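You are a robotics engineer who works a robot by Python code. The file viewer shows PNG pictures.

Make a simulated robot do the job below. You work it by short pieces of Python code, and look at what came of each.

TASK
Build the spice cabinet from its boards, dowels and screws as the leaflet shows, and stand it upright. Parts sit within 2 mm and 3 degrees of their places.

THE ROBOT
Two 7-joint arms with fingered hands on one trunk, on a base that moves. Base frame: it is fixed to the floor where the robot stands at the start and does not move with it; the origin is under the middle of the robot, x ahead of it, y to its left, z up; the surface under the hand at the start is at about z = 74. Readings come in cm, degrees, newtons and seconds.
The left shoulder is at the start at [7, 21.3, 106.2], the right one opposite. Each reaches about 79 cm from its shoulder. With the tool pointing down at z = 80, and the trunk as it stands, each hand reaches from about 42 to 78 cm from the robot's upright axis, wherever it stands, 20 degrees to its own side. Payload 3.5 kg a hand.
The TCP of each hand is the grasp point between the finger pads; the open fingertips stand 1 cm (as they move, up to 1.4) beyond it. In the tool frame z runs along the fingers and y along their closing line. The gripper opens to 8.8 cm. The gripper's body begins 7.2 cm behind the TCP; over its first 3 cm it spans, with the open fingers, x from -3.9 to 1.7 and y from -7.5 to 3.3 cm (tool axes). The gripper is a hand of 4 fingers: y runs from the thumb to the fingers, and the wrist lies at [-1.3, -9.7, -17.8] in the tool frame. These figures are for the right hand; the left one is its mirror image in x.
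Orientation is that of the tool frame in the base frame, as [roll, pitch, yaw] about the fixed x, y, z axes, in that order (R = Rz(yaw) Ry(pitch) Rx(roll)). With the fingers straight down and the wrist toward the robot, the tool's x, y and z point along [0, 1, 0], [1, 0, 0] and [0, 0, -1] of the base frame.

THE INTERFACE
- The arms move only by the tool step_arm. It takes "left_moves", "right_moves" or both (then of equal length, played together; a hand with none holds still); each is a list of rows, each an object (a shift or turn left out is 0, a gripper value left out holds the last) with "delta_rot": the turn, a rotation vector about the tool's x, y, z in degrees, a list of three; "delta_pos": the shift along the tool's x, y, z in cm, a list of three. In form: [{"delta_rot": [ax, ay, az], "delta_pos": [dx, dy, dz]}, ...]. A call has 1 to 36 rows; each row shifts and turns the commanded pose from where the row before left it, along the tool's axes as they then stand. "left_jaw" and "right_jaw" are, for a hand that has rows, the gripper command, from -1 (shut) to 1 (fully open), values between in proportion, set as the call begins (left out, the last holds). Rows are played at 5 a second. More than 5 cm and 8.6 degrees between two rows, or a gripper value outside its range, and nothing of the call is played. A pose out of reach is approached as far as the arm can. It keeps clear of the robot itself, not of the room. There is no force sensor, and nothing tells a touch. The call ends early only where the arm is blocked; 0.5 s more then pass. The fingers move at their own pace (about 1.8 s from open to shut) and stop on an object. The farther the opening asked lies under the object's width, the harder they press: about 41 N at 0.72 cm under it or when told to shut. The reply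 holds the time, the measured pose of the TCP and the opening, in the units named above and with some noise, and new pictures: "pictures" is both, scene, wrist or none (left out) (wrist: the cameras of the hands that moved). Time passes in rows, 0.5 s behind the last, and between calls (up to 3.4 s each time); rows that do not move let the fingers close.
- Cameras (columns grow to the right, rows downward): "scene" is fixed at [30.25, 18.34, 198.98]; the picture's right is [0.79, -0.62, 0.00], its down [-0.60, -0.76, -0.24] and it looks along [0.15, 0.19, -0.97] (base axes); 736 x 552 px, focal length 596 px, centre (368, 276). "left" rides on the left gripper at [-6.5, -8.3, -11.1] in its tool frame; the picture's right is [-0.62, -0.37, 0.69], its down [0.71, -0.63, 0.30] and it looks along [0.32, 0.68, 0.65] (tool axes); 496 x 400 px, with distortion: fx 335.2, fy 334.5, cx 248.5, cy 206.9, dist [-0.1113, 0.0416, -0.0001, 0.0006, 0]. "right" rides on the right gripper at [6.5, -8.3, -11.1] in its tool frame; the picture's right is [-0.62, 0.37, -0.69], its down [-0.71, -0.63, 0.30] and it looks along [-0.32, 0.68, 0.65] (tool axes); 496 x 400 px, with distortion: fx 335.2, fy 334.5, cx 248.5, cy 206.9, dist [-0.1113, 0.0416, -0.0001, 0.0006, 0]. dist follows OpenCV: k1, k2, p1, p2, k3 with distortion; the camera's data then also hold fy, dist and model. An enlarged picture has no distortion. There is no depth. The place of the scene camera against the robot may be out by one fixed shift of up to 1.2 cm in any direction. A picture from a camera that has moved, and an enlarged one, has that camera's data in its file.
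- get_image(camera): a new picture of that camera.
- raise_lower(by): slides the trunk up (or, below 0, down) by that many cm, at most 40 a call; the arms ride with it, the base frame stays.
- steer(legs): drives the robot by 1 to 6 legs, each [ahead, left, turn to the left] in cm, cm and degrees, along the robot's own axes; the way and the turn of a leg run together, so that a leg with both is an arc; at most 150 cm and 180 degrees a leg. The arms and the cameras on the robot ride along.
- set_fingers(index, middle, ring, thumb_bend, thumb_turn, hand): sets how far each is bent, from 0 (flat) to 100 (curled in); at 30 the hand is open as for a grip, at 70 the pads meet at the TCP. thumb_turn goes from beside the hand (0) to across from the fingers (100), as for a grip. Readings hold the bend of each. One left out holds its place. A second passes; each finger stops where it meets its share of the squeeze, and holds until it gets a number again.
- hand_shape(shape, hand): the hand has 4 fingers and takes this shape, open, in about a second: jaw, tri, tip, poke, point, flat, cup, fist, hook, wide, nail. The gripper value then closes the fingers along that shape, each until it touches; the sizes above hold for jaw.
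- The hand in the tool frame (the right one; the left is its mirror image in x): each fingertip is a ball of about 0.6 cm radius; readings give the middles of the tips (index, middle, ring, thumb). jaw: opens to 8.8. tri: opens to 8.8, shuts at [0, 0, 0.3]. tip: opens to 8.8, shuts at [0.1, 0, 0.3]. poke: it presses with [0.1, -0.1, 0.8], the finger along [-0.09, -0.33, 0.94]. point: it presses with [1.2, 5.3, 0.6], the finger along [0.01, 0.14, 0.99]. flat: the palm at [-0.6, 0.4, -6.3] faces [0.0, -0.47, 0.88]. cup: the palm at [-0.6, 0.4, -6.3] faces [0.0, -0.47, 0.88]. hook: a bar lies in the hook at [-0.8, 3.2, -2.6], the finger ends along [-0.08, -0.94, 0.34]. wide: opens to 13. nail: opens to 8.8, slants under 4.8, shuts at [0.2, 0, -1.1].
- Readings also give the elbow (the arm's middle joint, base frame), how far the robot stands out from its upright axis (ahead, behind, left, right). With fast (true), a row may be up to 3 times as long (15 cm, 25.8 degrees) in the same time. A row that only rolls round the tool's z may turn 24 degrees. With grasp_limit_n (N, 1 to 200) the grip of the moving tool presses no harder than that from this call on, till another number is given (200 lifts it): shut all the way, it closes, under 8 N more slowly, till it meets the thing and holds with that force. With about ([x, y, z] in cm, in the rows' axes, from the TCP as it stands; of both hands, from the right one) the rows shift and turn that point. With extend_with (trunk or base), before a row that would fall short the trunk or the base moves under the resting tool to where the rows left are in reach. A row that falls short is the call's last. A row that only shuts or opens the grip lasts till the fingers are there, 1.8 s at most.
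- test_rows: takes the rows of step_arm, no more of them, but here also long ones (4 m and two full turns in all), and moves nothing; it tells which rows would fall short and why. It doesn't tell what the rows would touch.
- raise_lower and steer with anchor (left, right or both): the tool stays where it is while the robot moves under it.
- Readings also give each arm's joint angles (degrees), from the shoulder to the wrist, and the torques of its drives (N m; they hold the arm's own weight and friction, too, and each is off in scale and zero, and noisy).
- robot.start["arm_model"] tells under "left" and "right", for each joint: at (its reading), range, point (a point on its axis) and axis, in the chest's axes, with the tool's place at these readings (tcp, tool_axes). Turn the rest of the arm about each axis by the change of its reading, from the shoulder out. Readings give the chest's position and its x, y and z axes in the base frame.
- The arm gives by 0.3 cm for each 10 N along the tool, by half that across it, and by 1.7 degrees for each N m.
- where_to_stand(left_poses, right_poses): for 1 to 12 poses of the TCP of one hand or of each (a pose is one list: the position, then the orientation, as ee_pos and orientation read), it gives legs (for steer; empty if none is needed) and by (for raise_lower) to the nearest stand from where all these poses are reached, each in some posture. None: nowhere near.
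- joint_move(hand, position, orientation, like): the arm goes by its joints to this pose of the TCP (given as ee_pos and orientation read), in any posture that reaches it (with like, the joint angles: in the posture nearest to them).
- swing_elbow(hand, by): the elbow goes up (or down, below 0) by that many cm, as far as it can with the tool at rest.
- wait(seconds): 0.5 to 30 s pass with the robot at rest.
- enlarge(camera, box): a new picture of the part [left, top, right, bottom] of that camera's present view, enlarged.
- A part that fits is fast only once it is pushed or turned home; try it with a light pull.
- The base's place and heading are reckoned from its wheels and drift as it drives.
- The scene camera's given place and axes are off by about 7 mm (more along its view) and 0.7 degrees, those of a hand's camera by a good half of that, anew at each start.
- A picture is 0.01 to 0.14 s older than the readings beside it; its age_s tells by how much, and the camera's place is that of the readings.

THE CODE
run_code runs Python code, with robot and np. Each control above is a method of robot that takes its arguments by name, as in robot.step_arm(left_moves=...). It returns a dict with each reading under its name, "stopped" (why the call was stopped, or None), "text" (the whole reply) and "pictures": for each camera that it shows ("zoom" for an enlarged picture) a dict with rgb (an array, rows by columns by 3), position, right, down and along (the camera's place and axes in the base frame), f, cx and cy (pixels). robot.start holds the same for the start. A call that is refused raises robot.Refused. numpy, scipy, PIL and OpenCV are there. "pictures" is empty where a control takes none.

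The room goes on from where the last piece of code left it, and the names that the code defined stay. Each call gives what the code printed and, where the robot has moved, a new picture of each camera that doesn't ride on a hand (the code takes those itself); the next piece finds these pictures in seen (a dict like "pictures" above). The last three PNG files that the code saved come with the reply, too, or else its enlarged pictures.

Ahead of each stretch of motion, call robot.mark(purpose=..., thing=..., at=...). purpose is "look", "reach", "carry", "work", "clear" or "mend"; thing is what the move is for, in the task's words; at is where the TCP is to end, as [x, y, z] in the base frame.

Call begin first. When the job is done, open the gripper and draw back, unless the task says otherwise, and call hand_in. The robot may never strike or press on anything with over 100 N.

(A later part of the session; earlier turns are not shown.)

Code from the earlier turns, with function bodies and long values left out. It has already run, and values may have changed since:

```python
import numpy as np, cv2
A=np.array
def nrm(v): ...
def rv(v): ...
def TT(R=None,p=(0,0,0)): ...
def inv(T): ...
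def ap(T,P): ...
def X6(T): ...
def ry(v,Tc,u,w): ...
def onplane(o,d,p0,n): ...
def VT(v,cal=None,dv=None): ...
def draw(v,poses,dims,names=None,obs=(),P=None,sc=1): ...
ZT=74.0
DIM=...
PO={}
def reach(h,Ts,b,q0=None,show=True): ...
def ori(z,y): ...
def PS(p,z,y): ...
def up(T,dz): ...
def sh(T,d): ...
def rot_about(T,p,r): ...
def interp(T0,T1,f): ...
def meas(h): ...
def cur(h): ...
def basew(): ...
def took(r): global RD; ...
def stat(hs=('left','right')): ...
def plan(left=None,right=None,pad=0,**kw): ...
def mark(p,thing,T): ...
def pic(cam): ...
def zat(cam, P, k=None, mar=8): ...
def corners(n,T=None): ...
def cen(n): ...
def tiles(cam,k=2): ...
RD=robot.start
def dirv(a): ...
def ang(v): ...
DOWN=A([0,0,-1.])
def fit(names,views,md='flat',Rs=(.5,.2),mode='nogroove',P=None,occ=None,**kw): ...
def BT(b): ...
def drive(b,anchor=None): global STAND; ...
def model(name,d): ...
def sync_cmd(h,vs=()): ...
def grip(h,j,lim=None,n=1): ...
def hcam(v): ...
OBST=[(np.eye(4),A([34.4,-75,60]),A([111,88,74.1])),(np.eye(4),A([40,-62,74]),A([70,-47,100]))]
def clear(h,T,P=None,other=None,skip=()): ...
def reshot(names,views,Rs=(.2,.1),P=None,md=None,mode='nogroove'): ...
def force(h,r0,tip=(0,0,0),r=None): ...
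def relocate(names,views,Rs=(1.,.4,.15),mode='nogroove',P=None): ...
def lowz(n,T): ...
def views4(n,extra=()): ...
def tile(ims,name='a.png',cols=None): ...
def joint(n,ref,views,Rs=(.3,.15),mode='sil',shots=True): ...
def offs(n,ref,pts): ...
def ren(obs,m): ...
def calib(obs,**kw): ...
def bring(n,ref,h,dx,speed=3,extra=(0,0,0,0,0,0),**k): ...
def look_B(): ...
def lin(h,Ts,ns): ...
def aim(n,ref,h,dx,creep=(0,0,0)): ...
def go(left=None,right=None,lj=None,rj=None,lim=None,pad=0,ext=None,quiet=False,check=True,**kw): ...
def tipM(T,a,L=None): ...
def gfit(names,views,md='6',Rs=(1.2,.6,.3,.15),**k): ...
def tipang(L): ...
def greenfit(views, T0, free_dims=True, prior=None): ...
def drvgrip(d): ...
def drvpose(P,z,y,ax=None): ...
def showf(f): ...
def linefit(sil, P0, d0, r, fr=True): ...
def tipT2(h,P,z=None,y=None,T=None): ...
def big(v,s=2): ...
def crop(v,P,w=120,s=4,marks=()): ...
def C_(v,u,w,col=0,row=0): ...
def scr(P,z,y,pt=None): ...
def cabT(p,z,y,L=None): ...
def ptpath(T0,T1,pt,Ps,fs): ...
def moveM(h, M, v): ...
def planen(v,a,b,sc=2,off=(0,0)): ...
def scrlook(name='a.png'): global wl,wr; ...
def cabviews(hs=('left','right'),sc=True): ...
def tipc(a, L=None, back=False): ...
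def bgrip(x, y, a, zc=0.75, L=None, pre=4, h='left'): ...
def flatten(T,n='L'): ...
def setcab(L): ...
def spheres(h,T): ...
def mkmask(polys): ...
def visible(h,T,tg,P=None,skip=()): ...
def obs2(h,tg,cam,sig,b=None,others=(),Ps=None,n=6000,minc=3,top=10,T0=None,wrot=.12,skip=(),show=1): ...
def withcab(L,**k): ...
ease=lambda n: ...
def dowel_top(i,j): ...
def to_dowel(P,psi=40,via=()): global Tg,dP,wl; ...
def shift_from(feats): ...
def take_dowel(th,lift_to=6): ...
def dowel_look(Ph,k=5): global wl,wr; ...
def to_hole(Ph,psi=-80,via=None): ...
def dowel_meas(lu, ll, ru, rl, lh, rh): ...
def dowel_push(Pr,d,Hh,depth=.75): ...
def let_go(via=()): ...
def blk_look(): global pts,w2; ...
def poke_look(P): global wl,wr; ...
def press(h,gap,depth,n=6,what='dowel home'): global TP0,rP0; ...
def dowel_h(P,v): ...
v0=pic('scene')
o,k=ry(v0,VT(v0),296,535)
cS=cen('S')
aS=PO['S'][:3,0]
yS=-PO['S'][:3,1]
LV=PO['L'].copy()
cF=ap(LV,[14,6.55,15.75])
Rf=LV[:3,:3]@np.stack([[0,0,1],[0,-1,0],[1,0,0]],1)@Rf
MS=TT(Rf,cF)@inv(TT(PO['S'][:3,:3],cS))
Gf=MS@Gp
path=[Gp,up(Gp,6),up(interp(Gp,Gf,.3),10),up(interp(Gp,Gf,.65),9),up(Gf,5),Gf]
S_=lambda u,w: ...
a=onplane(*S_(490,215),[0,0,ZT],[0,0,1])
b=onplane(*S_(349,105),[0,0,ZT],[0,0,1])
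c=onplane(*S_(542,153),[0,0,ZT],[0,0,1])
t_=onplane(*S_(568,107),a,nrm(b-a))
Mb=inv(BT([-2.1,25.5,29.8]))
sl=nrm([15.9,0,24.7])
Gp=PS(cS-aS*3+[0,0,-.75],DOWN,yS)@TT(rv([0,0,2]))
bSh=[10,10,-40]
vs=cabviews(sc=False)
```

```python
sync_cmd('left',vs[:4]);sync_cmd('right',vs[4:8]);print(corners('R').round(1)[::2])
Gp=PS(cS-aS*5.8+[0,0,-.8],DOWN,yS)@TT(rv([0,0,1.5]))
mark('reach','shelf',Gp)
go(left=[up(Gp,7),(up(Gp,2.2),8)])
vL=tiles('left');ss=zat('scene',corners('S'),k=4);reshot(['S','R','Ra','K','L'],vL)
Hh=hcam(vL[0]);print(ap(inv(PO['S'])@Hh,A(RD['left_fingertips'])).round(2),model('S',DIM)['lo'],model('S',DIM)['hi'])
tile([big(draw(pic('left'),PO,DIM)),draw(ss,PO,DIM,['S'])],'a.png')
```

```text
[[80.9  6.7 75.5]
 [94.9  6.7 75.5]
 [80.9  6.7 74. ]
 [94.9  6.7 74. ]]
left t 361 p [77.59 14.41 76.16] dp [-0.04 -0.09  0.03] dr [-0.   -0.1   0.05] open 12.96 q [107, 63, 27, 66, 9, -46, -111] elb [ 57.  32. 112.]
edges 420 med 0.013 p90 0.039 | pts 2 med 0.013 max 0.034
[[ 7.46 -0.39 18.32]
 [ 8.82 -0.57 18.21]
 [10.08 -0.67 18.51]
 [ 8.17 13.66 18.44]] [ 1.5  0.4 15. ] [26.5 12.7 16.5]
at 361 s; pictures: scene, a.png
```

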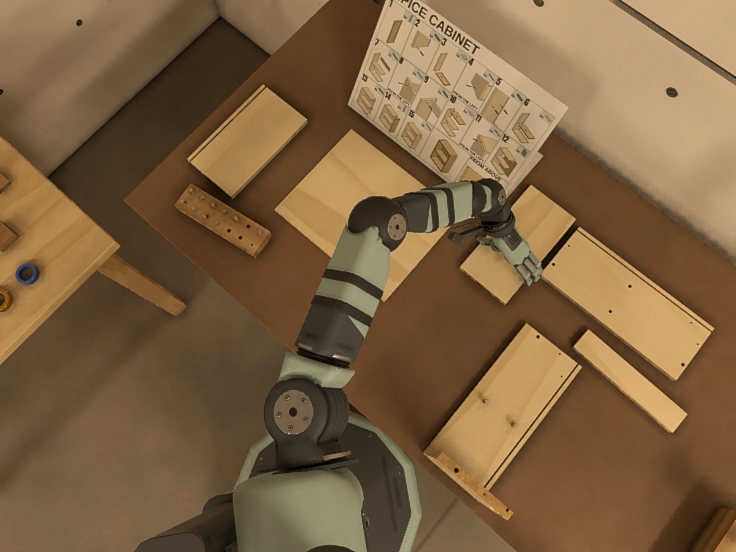

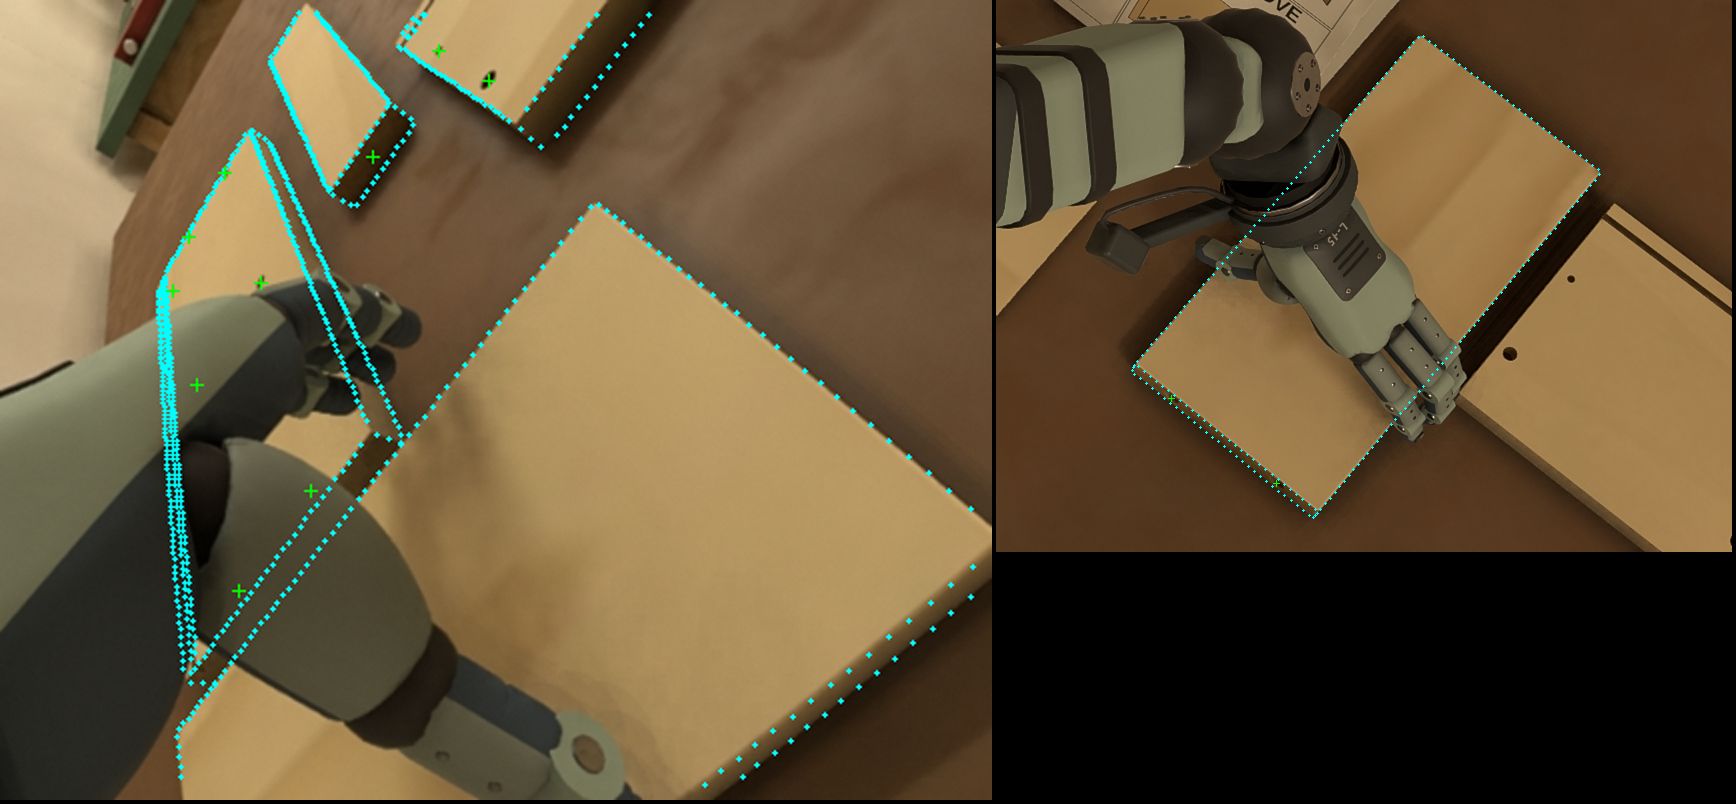

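```python
r0=RD;T0=cur('left');T1=sh(T0,PO['S'][:3,1]*-.08)
go(left=lin('left',[up(T1,-.8),up(T1,-2.25)],[2,4]));print(force('left',r0),RD['left_fingertips'])
grip('left',-1,200,n=6)
vL=tiles('left');fit(['S'],vL+[zat('scene',corners('S'),k=4)],md='6',Rs=(.4,.2,.1),mode='sil')
Hh=hcam(vL[0]);print(ap(inv(PO['S'])@Hh,A(RD['left_fingertips'])).round(2),corners('S').round(2),force('left',r0))
tile([big(draw(pic('left'),PO,DIM,['S'])),big(zat('right',corners('S')))],'a.png')
```

```text
left t 363 p [77.67 14.41 74.05] dp [ 0.04 -0.02  0.17] dr [ 0.4  -0.11  0.15] open 12.98 q [101, 62, 30, 63, 5, -45, -109] elb [ 57.  31. 110.]
[ 0.  -1.8 -6. ] [[-0.46, 6.96, -1.19], [0.91, 7.11, -1.08], [2.17, 7.18, -1.39], [-0.03, -7.09, -1.37]]
left open 12.39 [[-0.46, 6.55, -0.82], [0.94, 6.54, -0.7], [2.31, 6.5, -1.01], [-0.09, -6.94, -1.09]] [17.0, 20.0, 18.0, 0.0, 100.0]
edges 144 med 0.005 p90 0.017 | pts 0 med 0.000 max 0.000
[[ 7.55 -0.03 15.92]
 [ 8.95 -0.05 15.81]
 [10.32 -0.05 16.13]
 [ 8.23 13.44 16.32]] [[70.9   8.35 74.09]
 [70.91  8.35 75.59]
 [70.93 20.65 74.11]
 [70.94 20.65 75.61]
 [95.9   8.29 73.94]
 [95.91  8.29 75.44]
 [95.93 20.59 73.95]
 [95.94 20.59 75.45]] [ 0.1 -3.6 -6. ]
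at 365 s; pictures: scene, a.png
```

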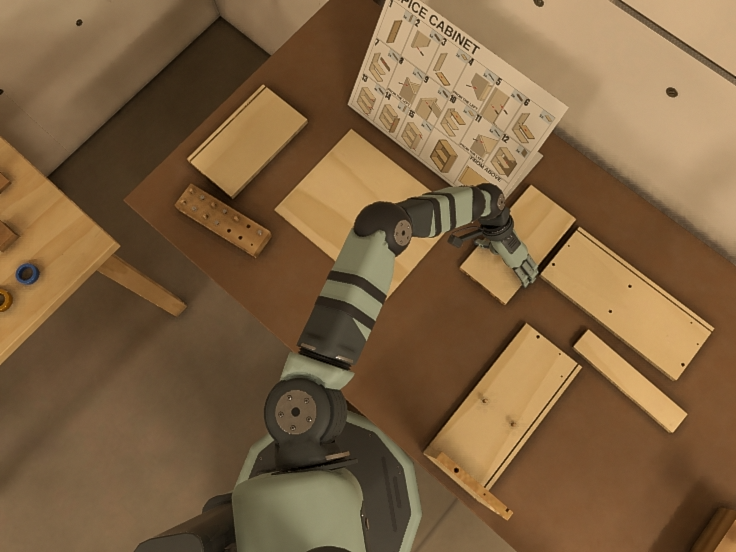

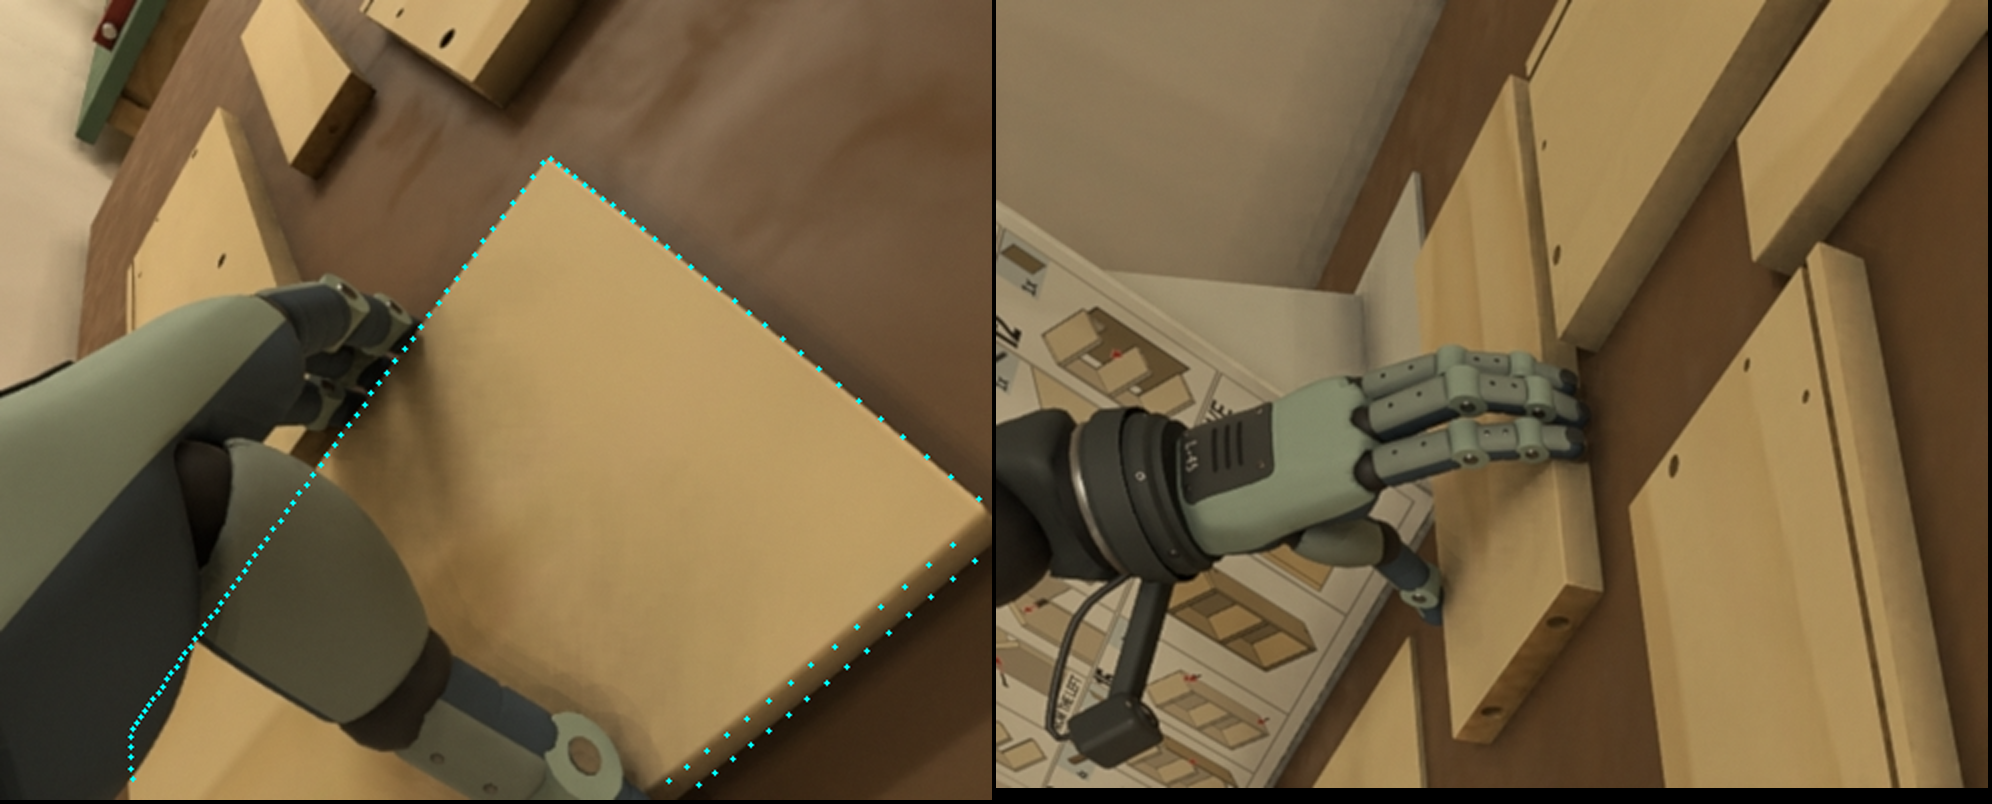

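```python
S0=flatten(PO['S'],'S');G0=cur('left');piv=ap(S0,[26.5,6.55,15]);axS=S0[:3,1]
def raiseS(a,du=0,dz=0,dv=0): return TT(None,[du,dv,dz])@rot_about(np.eye(4),piv,axS*a)
mark('carry','shelf',Gf)
go(left=lin('left',[raiseS(2.6,-.3)@G0],[4]));print(force('left',r0),RD['left_fingertips'])
PO['S']=raiseS(2,-.3)@S0
vL=tiles('left');wr=zat('right',corners('S'));fit(['S'],vL+[wr,zat('scene',corners('S'),k=4)],md='6',Rs=(.6,.3,.1),mode='sil')
Hh=hcam(vL[0]);print(ap(inv(PO['S'])@Hh,A(RD['left_fingertips'])).round(2),corners('S').round(2))
tile([big(draw(pic('left'),PO,DIM,['S'])),big(draw(wr,PO,DIM,['S']))],'a.png')
```

```text
left t 366 p [77.41 14.34 74.75] dp [ 0.07 -0.08  0.04] dr [ 0.16 -0.2   0.14] open 11.87 q [102, 61, 29, 62, 6, -48, -108] elb [ 57.  31. 110.]
[-0.6  1.8  0.4] [[-0.53, 6.36, -0.7], [0.73, 6.25, -0.64], [2.27, 6.47, -0.84], [-0.05, -6.8, -0.95]]
edges 210 med 0.025 p90 0.087 | pts 0 med 0.000 max 0.000
[[ 7.12 -0.06 16.52]
 [ 8.38  0.02 16.41]
 [ 9.92 -0.23 16.55]
 [ 7.9  13.09 16.45]] [[70.76  8.49 74.05]
 [70.77  8.45 75.55]
 [70.83 20.78 74.34]
 [70.83 20.75 75.84]
 [95.76  8.35 73.98]
 [95.77  8.31 75.48]
 [95.83 20.65 74.27]
 [95.83 20.61 75.77]]
at 366 s; pictures: scene, a.png
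```

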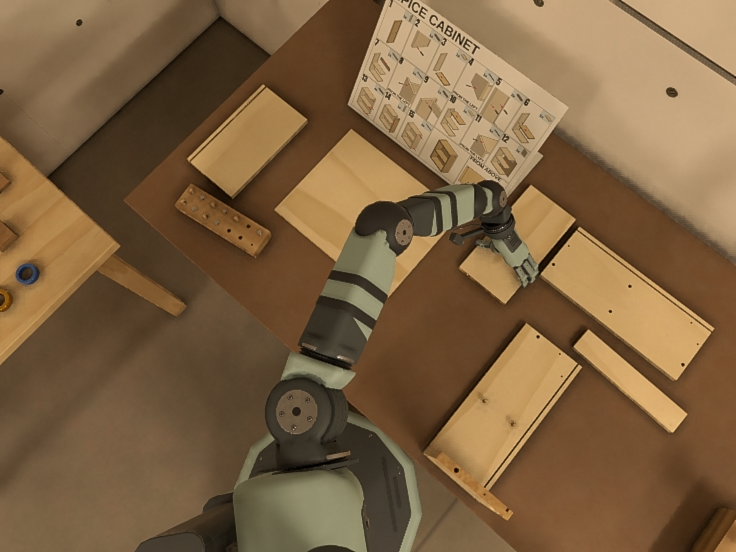

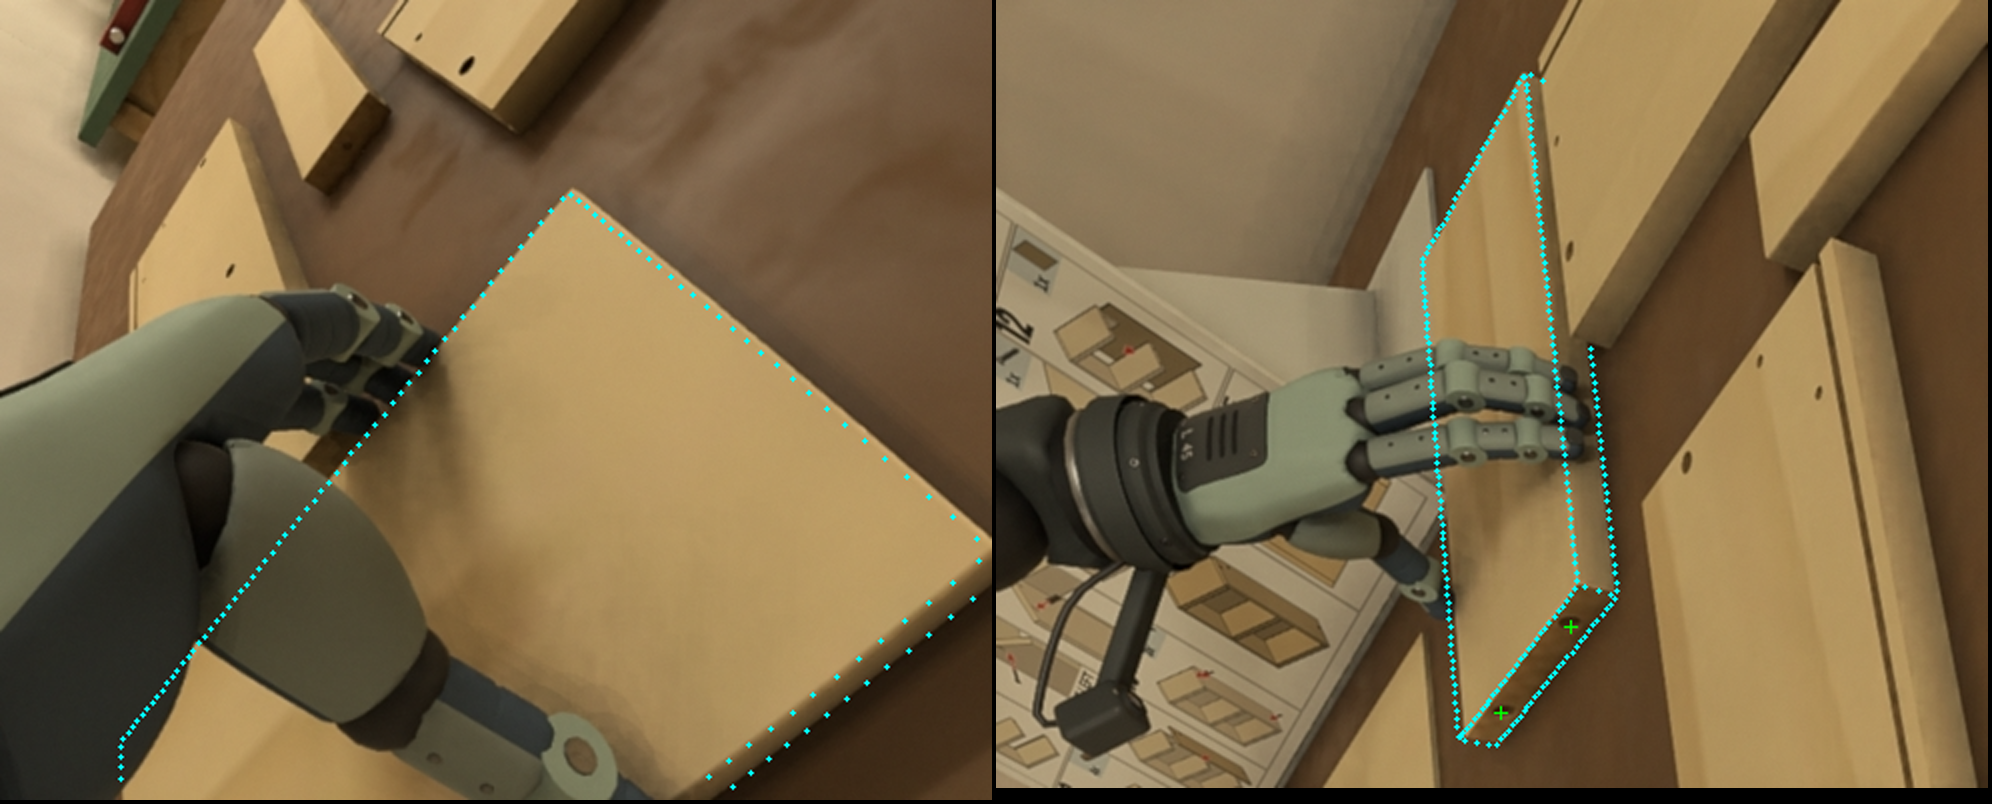

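```python
wr=zat('right',corners('S')[:4],k=6);w2=zat('right',ap(meas('left'),[[0,7,-1],[0,-7,-1]]),k=6);w3=zat('left',ap(meas('left'),[[0,6.5,-1]]),k=4)
tile([big(wr),big(w2)],'a.png');tile([big(w3)],'b.png');print(RD['left_bend'],RD['left_opening'])
```

```text
[20.0, 21.0, 19.0, 0.0, 100.0] 11.87
at 366 s; pictures: a.png, b.png
```

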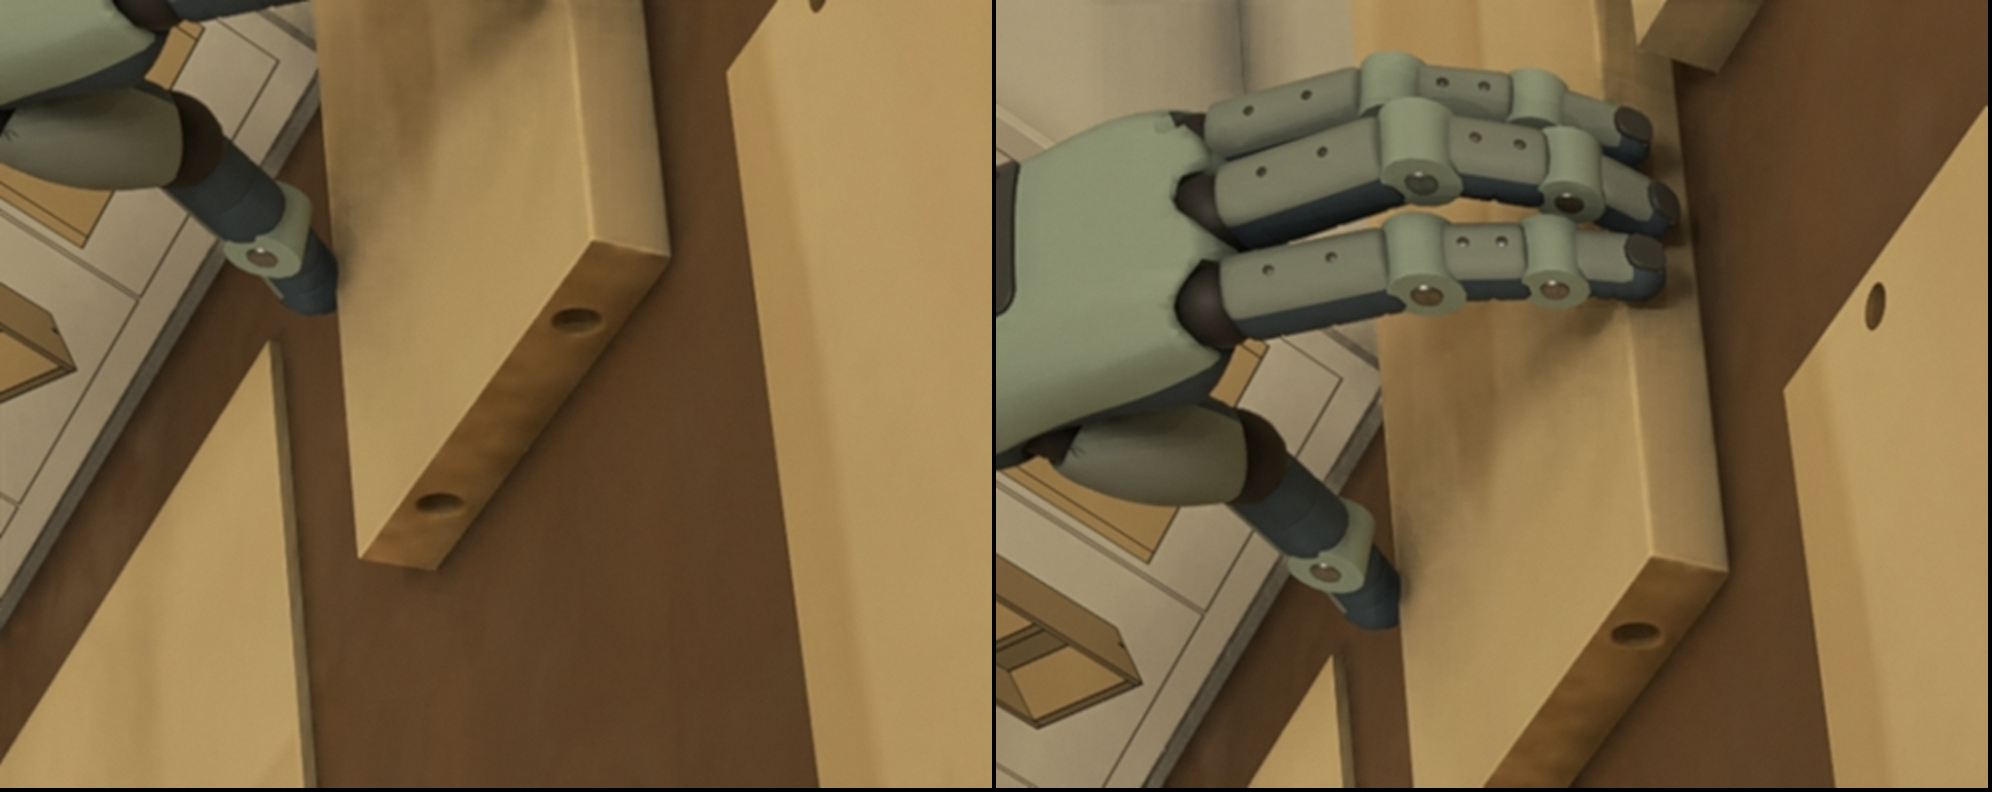

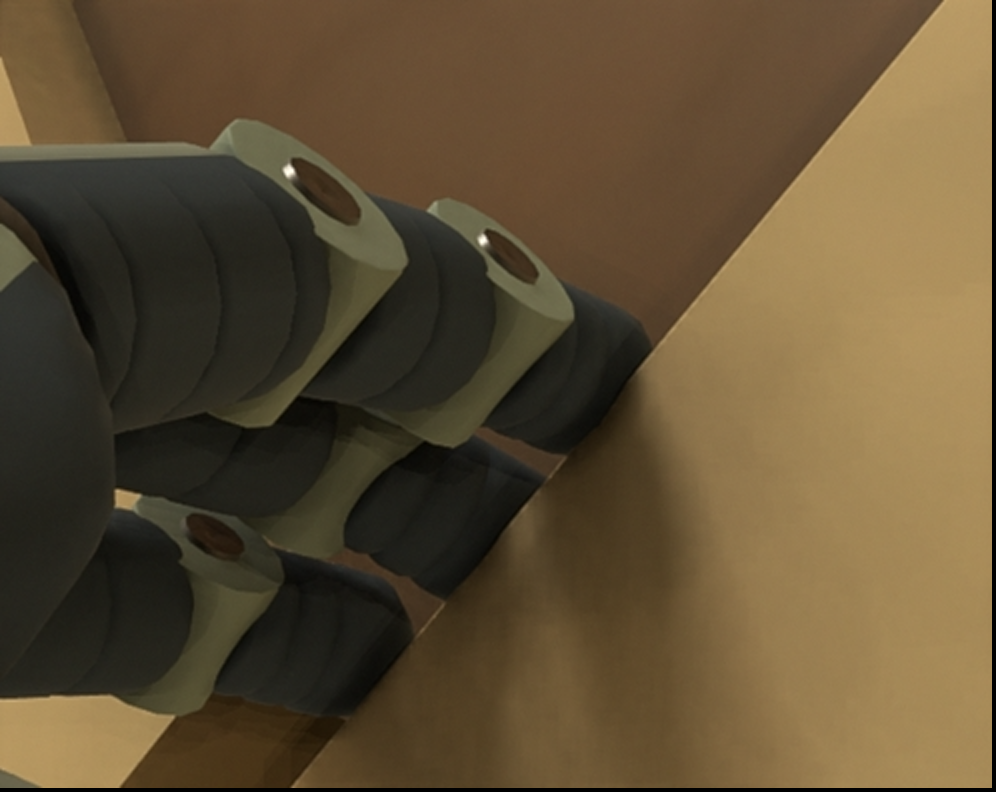

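```python
PO['S']=flatten(PO['S'],'S');fit(['S'],[zat('scene',corners('S'),k=4)],md='flat',Rs=(.3,.1),mode='sil');S0=PO['S'].copy();print(X6(S0))
def hookpose(P,psi,tilt,tip):
    # fingertip centre 'tip' (tool frame) at P; y heads along psi; tilt>0 leans tool z forward
    f=dirv(psi);R=ori(DOWN*np.cos(np.radians(tilt))+f*np.sin(np.radians(tilt)),f);return TT(R,A(P)-R@A(tip,float))
tipH=[.9,2.8,.3]
bP=[-10,2,-5,110];b0=basew()
Hk=[hookpose([u,14.45,ZT+.8],0,20,tipH) for u in(97.3,85,75,66,57,49.4)]
print('near stand');reach('left',Hk[:4],b0,RD['left_joint angles']);print([round(clear('left',T,skip=('S',)),1) for T in Hk])
print('far stand');reach('left',Hk[3:],bP,[120,20,40,80,20,-20,-10])
Sov=sh(S0,[23.8-70.9,0,0])
def sidepinch(S,x,depth=3.6,pre=4):  # left hand, from the +Y edge, fingers under (-Z face)
    return S@PS([x,12.7-depth,15.75],[0,-1,0],[0,0,-1])@TT(rv([0,0,pre]))
G3=sidepinch(Sov,1.5+8.1);GS=inv(Sov)@G3;print(G3.round(2))
def rollS(a,s,dz=0,S=None):
    S=Sov if S is None else S
    e=ap(S,[1.5+s,6.55,15]);return TT(None,A([34.5,e[1],ZT+dz])-e)@rot_about(S,e,S[:3,1]*-a)
Ss=[rollS(a,s) for a,s in((0,10.7),(12,12.5),(30,14),(50,16))]+[rollS(75,16,8)]
SF=LV@TT(np.diag([1,-1,-1.]),[0,13.1,31.5]);print(corners('S',SF).round(1)[::2],(SF@GS).round(2))
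Ss+=[sh(SF,[-15,18.7,4]),sh(SF,[0,16,4]),up(SF,3),SF]
for q0 in([120,20,40,80,20,-20,-10],[60,30,0,80,0,0,0],[120,60,40,80,-60,20,-120],[120,60,40,80,60,20,120]):
    print('seed',q0);reach('left',[sh(G3,[0,6,0])]+[S@GS for S in Ss],bP,q0)
```

```text
edges 102 med 0.008 p90 0.039 | pts 0 med 0.000 max 0.000
[ 6.93356890e+01  8.09174206e+00  5.89845511e+01 -1.90806089e-16
  1.18776811e-16 -3.86229612e-01]
near stand
 q [ 80.  52.  58.  52.  15.  25. -44.] err 0.0 mar 50 elb [ 58.  26. 105.] wr [79. 15. 88.]
 q [ 88.  68.  53.  94.  16.  52. -43.] err 0.0 mar 50 elb [ 56.  33. 108.] wr [67. 15. 88.]
 q [ 89.  73.  47. 116.  13.  70. -43.] err 0.0 mar 28 elb [ 55.  36. 108.] wr [57. 15. 88.]
 q [ 90.  70.  38. 130.  15.  87. -32.] err 0.0 mar 14 elb [ 56.  35. 108.] wr [48. 15. 88.]
[np.float64(-1.5), np.float64(-1.5), np.float64(-1.5), np.float64(-1.5), np.float64(-1.5), np.float64(-1.5)]
far stand
 q [ 88.  12.  38.  56.  15.  26. -30.] err 0.0 mar 35 elb [ 28.  25. 107.] wr [48. 15. 88.]
 q [ 95.  22.  40.  87.  18.  46. -28.] err 0.0 mar 45 elb [ 28.  30. 110.] wr [39. 15. 88.]
 q [ 96.  27.  40. 105.  22.  60. -25.] err 0.0 mar 39 elb [ 27.  32. 111.] wr [31. 15. 88.]
[[-1.000e+00  7.000e-02 -1.000e-02  3.190e+01]
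 [ 1.000e-02 -0.000e+00 -1.000e+00  1.713e+01]
 [-7.000e-02 -1.000e+00  0.000e+00  7.473e+01]
 [ 0.000e+00  0.000e+00  0.000e+00  1.000e+00]]
[[ 53.1 -10.3  75.5]
 [ 53.    2.   75.5]
 [ 53.1 -10.3 100.5]
 [ 53.    2.  100.5]] [[ 7.000e-02  1.000e+00  1.000e-02  5.229e+01]
 [ 0.000e+00  1.000e-02 -1.000e+00 -1.570e+00]
 [-1.000e+00  7.000e-02 -0.000e+00  8.358e+01]
 [ 0.000e+00  0.000e+00  0.000e+00  1.000e+00]]
seed [120, 20, 40, 80, 20, -20, -10]
 q [ 89.  69.  40.  94.   6. -40.  38.] err 0.0 mar 50 elb [ 14.  48. 108.] wr [30. 41. 84.]
 q [ 86.  64.  43. 100.   4. -30.  43.] err 0.0 mar 44 elb [ 16.  47. 107.] wr [30. 35. 84.]
 q [ 82.  67.  41. 105.  -5. -23.  31.] err 0.0 mar 39 elb [ 14.  48. 106.] wr [26. 35. 83.]
 q [ 71.  66.  41. 103. -24. -17.  14.] err 0.0 mar 41 elb [ 14.  48. 104.] wr [23. 35. 79.]
 q [ 49.  60.  52.  91. -43. -19.  -1.] err 0.0 mar 41 elb [13. 46. 98.] wr [20. 35. 73.]
 q [ 39.  63.  70.  92. -48. -24. -20.] err 0.0 mar 36 elb [10. 47. 97.] wr [22. 35. 75.]
 q [ 58.  72.  69. 105. -43. -21. -25.] err 0.0 mar 39 elb [ 11.  49. 103.] wr [28. 35. 86.]
 q [ 64.  48.  73.  68. -41. -26.  -6.] err 0.0 mar 43 elb [ 20.  41. 100.] wr [43. 32. 86.]
 q [ 66.  30.  70.  69. -39.  -8. -11.] err 0.0 mar 45 elb [24. 33. 98.] wr [43. 16. 85.]
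 q [ 62.  26.  70.  61. -41. -11. -10.] err 0.0 mar 43 elb [24. 31. 96.] wr [43. 16. 82.]
seed [60, 30, 0, 80, 0, 0, 0]
 q [ 97.  63.  22.  94.  -9. -40.  46.] err 0.0 mar 50 elb [ 16.  47. 109.] wr [30. 41. 84.]
 q [ 95.  58.  27. 100.  -9. -30.  49.] err 0.0 mar 44 elb [ 18.  45. 109.] wr [30. 35. 84.]
 q [ 91.  62.  25. 105. -16. -22.  36.] err 0.0 mar 39 elb [ 16.  47. 108.] wr [26. 35. 83.]
 q [ 77.  62.  29. 102. -32. -16.  18.] err 0.0 mar 42 elb [ 16.  47. 104.] wr [23. 35. 79.]
 q [ 50.  59.  50.  90. -45. -18.   0.] err 0.0 mar 39 elb [13. 46. 98.] wr [20. 35. 73.]
 q [ 40.  63.  70.  92. -48. -24. -20.] err 0.0 mar 36 elb [10. 47. 97.] wr [22. 35. 75.]
 q [ 58.  72.  69. 105. -43. -21. -25.] err 0.0 mar 39 elb [ 11.  49. 103.] wr [28. 35. 86.]
 q [ 64.  48.  73.  68. -41. -26.  -6.] err 0.0 mar 43 elb [ 20.  41. 100.] wr [43. 32. 86.]
 q [ 66.  30.  70.  69. -39.  -8. -11.] err 0.0 mar 45 elb [24. 33. 98.] wr [43. 16. 85.]
 q [ 62.  26.  70.  61. -41. -11. -10.] err 0.0 mar 43 elb [24. 31. 96.] wr [43. 16. 82.]
seed [120, 60, 40, 80, -60, 20, -120]
 q [  56.   39. -111.    4.  -82.   91. -170.] err 27.3 mar 2 elb [19. 42. 99.] wr [30. 56. 83.]
 q [  60.   31.  -89.    4.  -82.   66. -170.] err 26.3 mar 2 elb [21. 39. 98.] wr [36. 48. 82.]
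 q [  39.   42.  -54.    4.  -82.   51. -170.] err 38.0 mar 2 elb [12. 43. 93.] wr [23. 54. 74.]
 q [  24.   38.  -41.    4.  -82.   55. -170.] err 43.7 mar 2 elb [ 8. 42. 89.] wr [15. 51. 68.]
 q [  16.   32.  -43.    4.  -64.   74. -170.] err 44.3 mar 2 elb [ 5. 40. 87.] wr [ 9. 48. 62.]
 q [  -6.   10. -145.   84.   82.   -5.  -84.] err 1.2 mar 2 elb [-1. 29. 81.] wr [22. 35. 75.]
 q [   4.   11. -145.  100.   81.   -7.  -73.] err 0.0 mar 2 elb [ 4. 30. 82.] wr [28. 35. 86.]
 q [  37.    9. -141.   50.   82.   13. -100.] err 0.2 mar 2 elb [19. 27. 88.] wr [43. 32. 86.]
 q [  38.  -18. -130.   56.   72.   33. -119.] err 0.0 mar 5 elb [17. 14. 89.] wr [43. 16. 85.]
 q [  39.  -16. -125.   47.   71.   33. -128.] err 0.0 mar 7 elb [18. 15. 89.] wr [43. 16. 82.]
seed [120, 60, 40, 80, 60, 20, 120]
 q [ 98.  62.  21.  94. -11. -40.  47.] err 0.0 mar 50 elb [ 16.  47. 110.] wr [30. 41. 84.]
 q [ 95.  58.  25. 100. -11. -30.  50.] err 0.0 mar 44 elb [ 18.  45. 109.] wr [30. 35. 84.]
 q [ 92.  61.  24. 104. -18. -22.  36.] err 0.0 mar 40 elb [ 17.  46. 108.] wr [26. 35. 83.]
 q [ 78.  61.  28. 102. -33. -16.  19.] err 0.0 mar 42 elb [ 16.  46. 104.] wr [23. 35. 79.]
 q [ 50.  59.  50.  90. -45. -18.   0.] err 0.0 mar 39 elb [13. 46. 98.] wr [20. 35. 73.]
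 q [ 40.  63.  69.  92. -48. -24. -20.] err 0.0 mar 36 elb [10. 47. 97.] wr [22. 35. 75.]
 q [ 58.  72.  69. 105. -43. -21. -25.] err 0.0 mar 39 elb [ 11.  49. 103.] wr [28. 35. 86.]
 q [ 64.  48.  73.  68. -41. -26.  -6.] err 0.0 mar 43 elb [ 20.  41. 100.] wr [43. 32. 86.]
 q [ 66.  30.  70.  69. -39.  -8. -11.] err 0.0 mar 45 elb [24. 33. 98.] wr [43. 16. 85.]
 q [ 62.  26.  70.  61. -41. -11. -10.] err 0.0 mar 43 elb [24. 31. 96.] wr [43. 16. 82.]
at 366 s; pictures: 967_zoom.png
```

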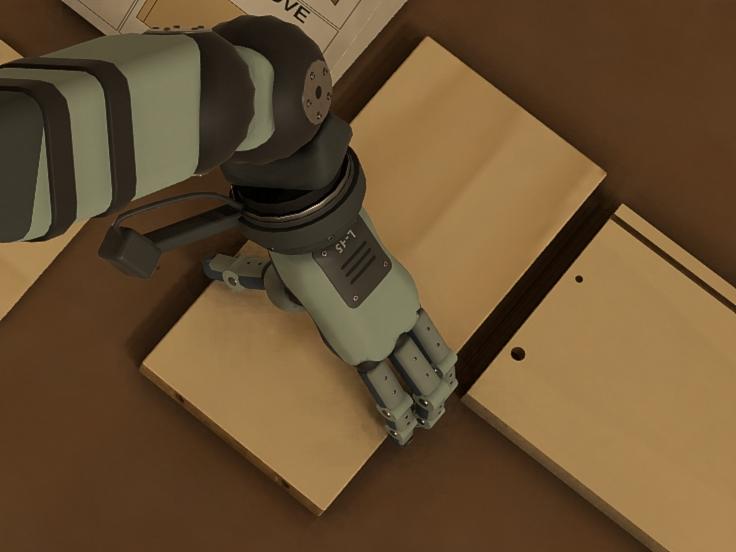

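```python
T0=cur('left');mark('mend','shelf (let go of the wide grasp)',up(T0,5))
go(left=A([T0]*1+list(lin('left',[up(T0,5)],[4]))),lj=1,quiet=True)
took(robot.set_fingers(index=50,middle=50,ring=50,thumb_bend=100,thumb_turn=100,hand='left'))
eS=ap(S0,[26.5,6.55,15.8]);psiS=ang(S0[:3,0]);print(eS,psiS)
Th=hookpose(eS+S0[:3,0]*1.7,psiS,8,tipH);mark('reach','shelf (far end, to pull it)',Th)
W=[up(interp(cur('left'),Th,.5),4.5),up(Th,4),(Th,8)]
P=A(plan(left=W)['left']);print([round(clear('left',T,skip=('S','R')),1) for T in P[::2]])
go(left=P);print(RD['left_fingertips'])
vL=tiles('left');reshot(['S','R','Ra','K'],vL)
print(ap(inv(S0)@hcam(vL[0]),A(RD['left_fingertips'])).round(2))
tile([big(draw(pic('left'),PO,DIM))],'a.png')
```

```text
[95.87924    14.46295867 74.78455114] -0.38622961238875725
[np.float64(4.7), np.float64(5.2), np.float64(5.9), np.float64(6.3), np.float64(5.9), np.float64(4.8), np.float64(3.7), np.float64(1.7), np.float64(-0.4)]
left t 373 p [94.76 13.52 74.69] dp [ 0.   -0.05 -0.  ] dr [-0.1   0.    0.15] open 2.39 q [85, 43, 46, 37, 24, 2, -35] elb [ 58.  21. 106.]
[[-0.48, 2.81, 0.3], [0.9, 2.82, 0.27], [2.31, 2.88, 0.03], [-2.25, 3.11, -3.21]]
edges 88 med 0.010 p90 0.020 | pts 0 med 0.000 max 0.000
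[[28.23  5.07 15.88]
 [28.24  6.45 15.91]
 [28.26  7.86 16.15]
 [28.03  3.3  19.4 ]]
at 373 s; pictures: scene, a.png
```

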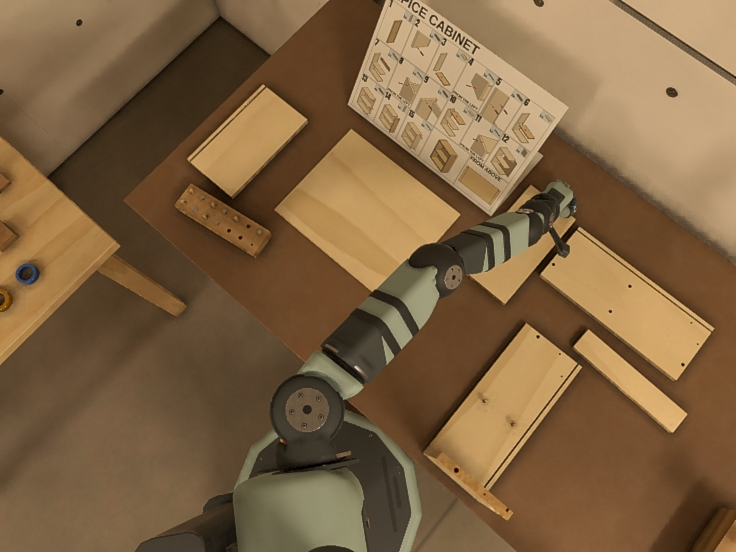

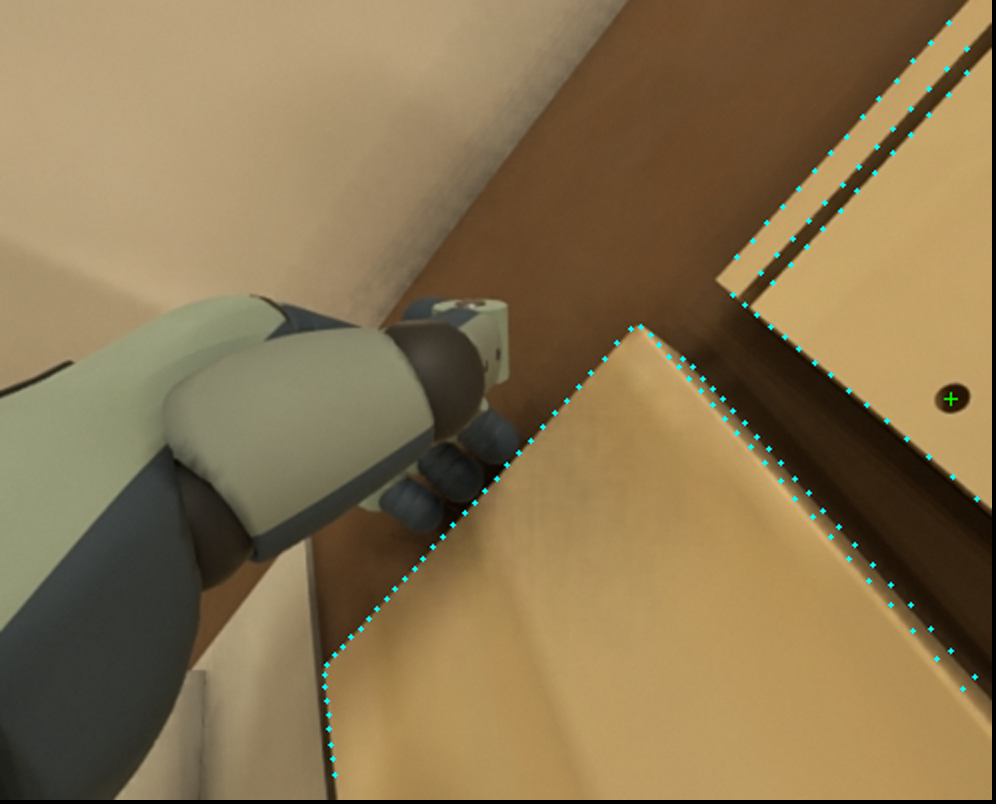

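```python
T0=sh(cur('left'),[0,.1,0]);T1=sh(T0,-S0[:3,0]*29)
mark('carry','shelf (pull to the table edge)',T1)
go(left=[(sh(T0,-S0[:3,0]*2),5),(T1,13)])
PO['S']=sh(S0,-S0[:3,0]*27.9)
vL=tiles('left');ss=zat('scene',corners('S'),k=3);fit(['S'],vL+[ss,zat('right',corners('S'))],md='flat',Rs=(1.5,.7,.3,.1),mode='sil');print(X6(PO['S']).round(2),cen('S'))
print(ap(inv(PO['S'])@hcam(vL[0]),A(RD['left_fingertips'])).round(2))
tile([draw(pic('left'),PO,DIM),draw(ss,PO,DIM,['S'])],'a.png')
```

```text
left t 377 p [65.48 13.78 74.7 ] dp [-0.28 -0.08  0.01] dr [-0.1   0.    0.15] open 2.61 q [98, 70, 47, 125, 56, 62, -4] elb [ 55.  34. 110.]
edges 225 med 0.033 p90 0.089 | pts 0 med 0.000 max 0.000
[41.52  7.99 58.98 -0.    0.    0.38] [55.47191239 14.63738453 74.73455114]
[[26.83  5.25 15.75]
 [26.82  6.63 15.83]
 [26.98  7.96 16.05]
 [26.65  3.11 19.29]]
at 377 s; pictures: scene, a.png
```

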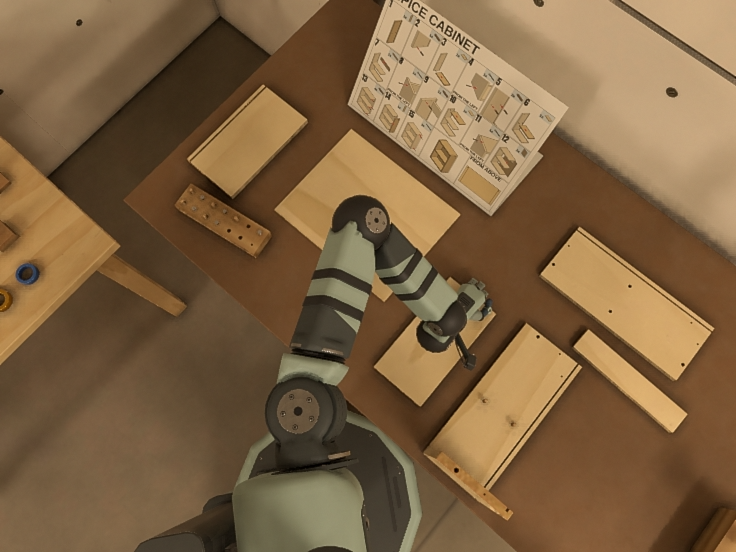

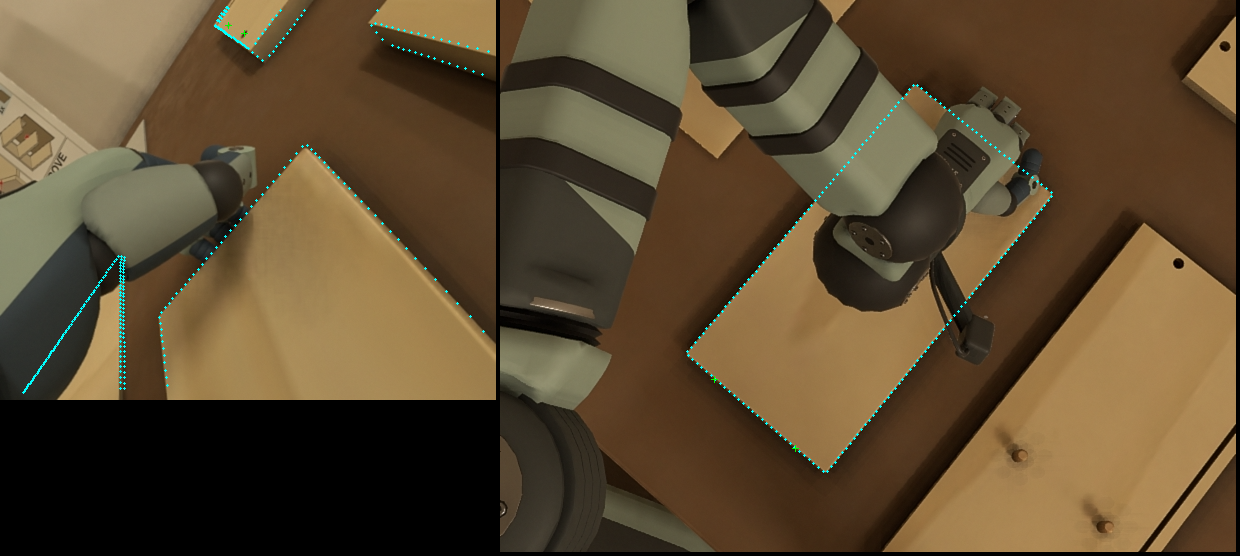

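```python
bP=[-8.5,1,-5]
drive(bP,anchor='both');stat()
vs=cabviews(sc=False);ss=zat('scene',corners('S'),k=3);fit(['S'],[ss],md='flat',Rs=(.5,.2,.1),mode='sil');print(cen('S'))
relocate(['K','S','R','Ra','L','B'],vs);sync_cmd('left',vs[:4]);sync_cmd('right',vs[4:8])
print(ap(inv(PO['S'])@hcam(vs[0]),A(RD['left_fingertips'])).round(2))
tile([draw(pic('right'),PO,DIM),draw(pic('left'),PO,DIM)],'a.png')
```

```text
base [ -8.3   0.8  -5.2 110.1]
left t 383 p [65.79 13.29 74.6 ] dp [ 0.03 -0.58 -0.09] dr [ 0.1  -0.1  -0.35] open 2.47 q [84, 12, 53, 38, 26, 6, -44] elb [ 29.  22. 105.]
right t 383 p [ 31.24 -36.34  89.95] dp [-0.28 -0.25 -0.11] dr [-0.03 -0.06 -0.2 ] open 2.75 q [98, 91, 60, 96, 20, -49, 3] elb [ -4. -51. 109.]
edges 83 med 0.006 p90 0.014 | pts 0 med 0.000 max 0.000
[55.4104462  14.64443245 74.73455114]
edges 501 med 0.019 p90 0.080 | pts 5 med 0.010 max 0.046
stand 9 shift at work [-0.02  0.48 -0.  ] yaw 0.31 [0.05 0.04 0.06]
[[27.04  5.   15.72]
 [27.13  6.4  15.72]
 [27.15  7.78 15.98]
 [26.8   3.14 19.23]]
at 383 s; pictures: scene, a.png
```

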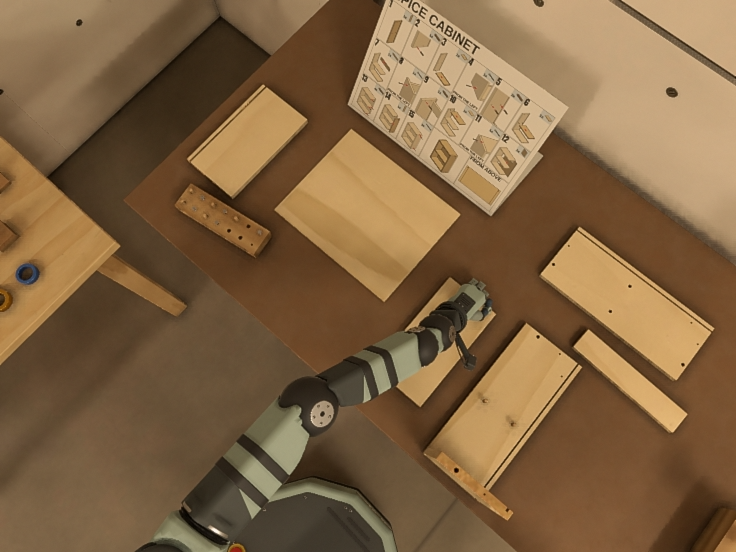

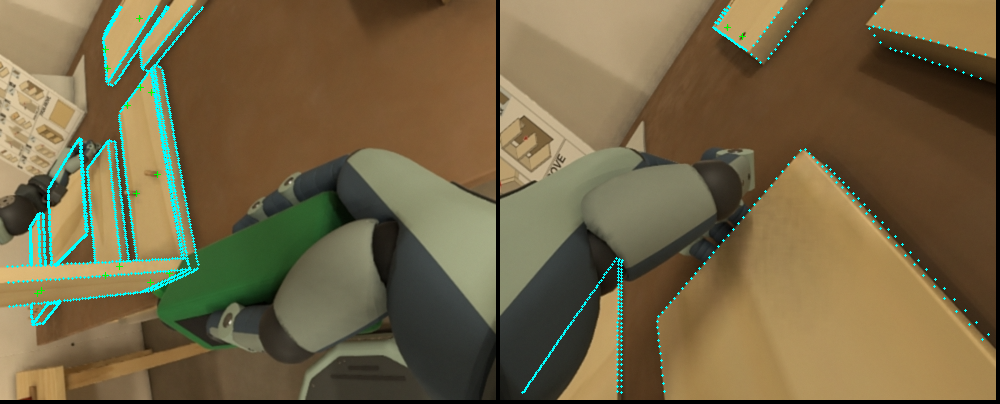

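```python
S1=PO['S'].copy();dS=cen('S')[0]-36.7+.25;T0=sh(cur('left'),[0,.15,0]);T1=sh(T0,[-dS,.5,0]);print(dS)
mark('carry','shelf (pull to the table edge)',T1)
go(left=[(interp(T0,T1,.85),13),(T1,5)])
PO['S']=sh(S1,[-dS+.25,.5,0])
vL=tiles('left');ss=zat('scene',corners('S'),k=3);fit(['S'],vL+[ss],md='flat',Rs=(1.,.5,.2,.1),mode='sil');print(X6(PO['S']).round(2),cen('S'))
tile([draw(pic('left'),PO,DIM),draw(ss,PO,DIM,['S'],P=[[34.4,v,ZT] for v in(5,10,22,26)])],'a.png')
```

```text
18.960446199998486
left t 386 p [46.63 14.64 74.55] dp [-0.08  0.19 -0.03] dr [ 0.2  -0.08  0.06] open 2.37 q [97, 36, 50, 106, 34, 46, -28] elb [ 26.  35. 111.]
edges 123 med 0.010 p90 0.078 | pts 0 med 0.000 max 0.000
[22.42  8.61 58.98 -0.    0.    0.25] [36.39382553 15.22190529 74.73455114]
at 386 s; pictures: scene, a.png
```

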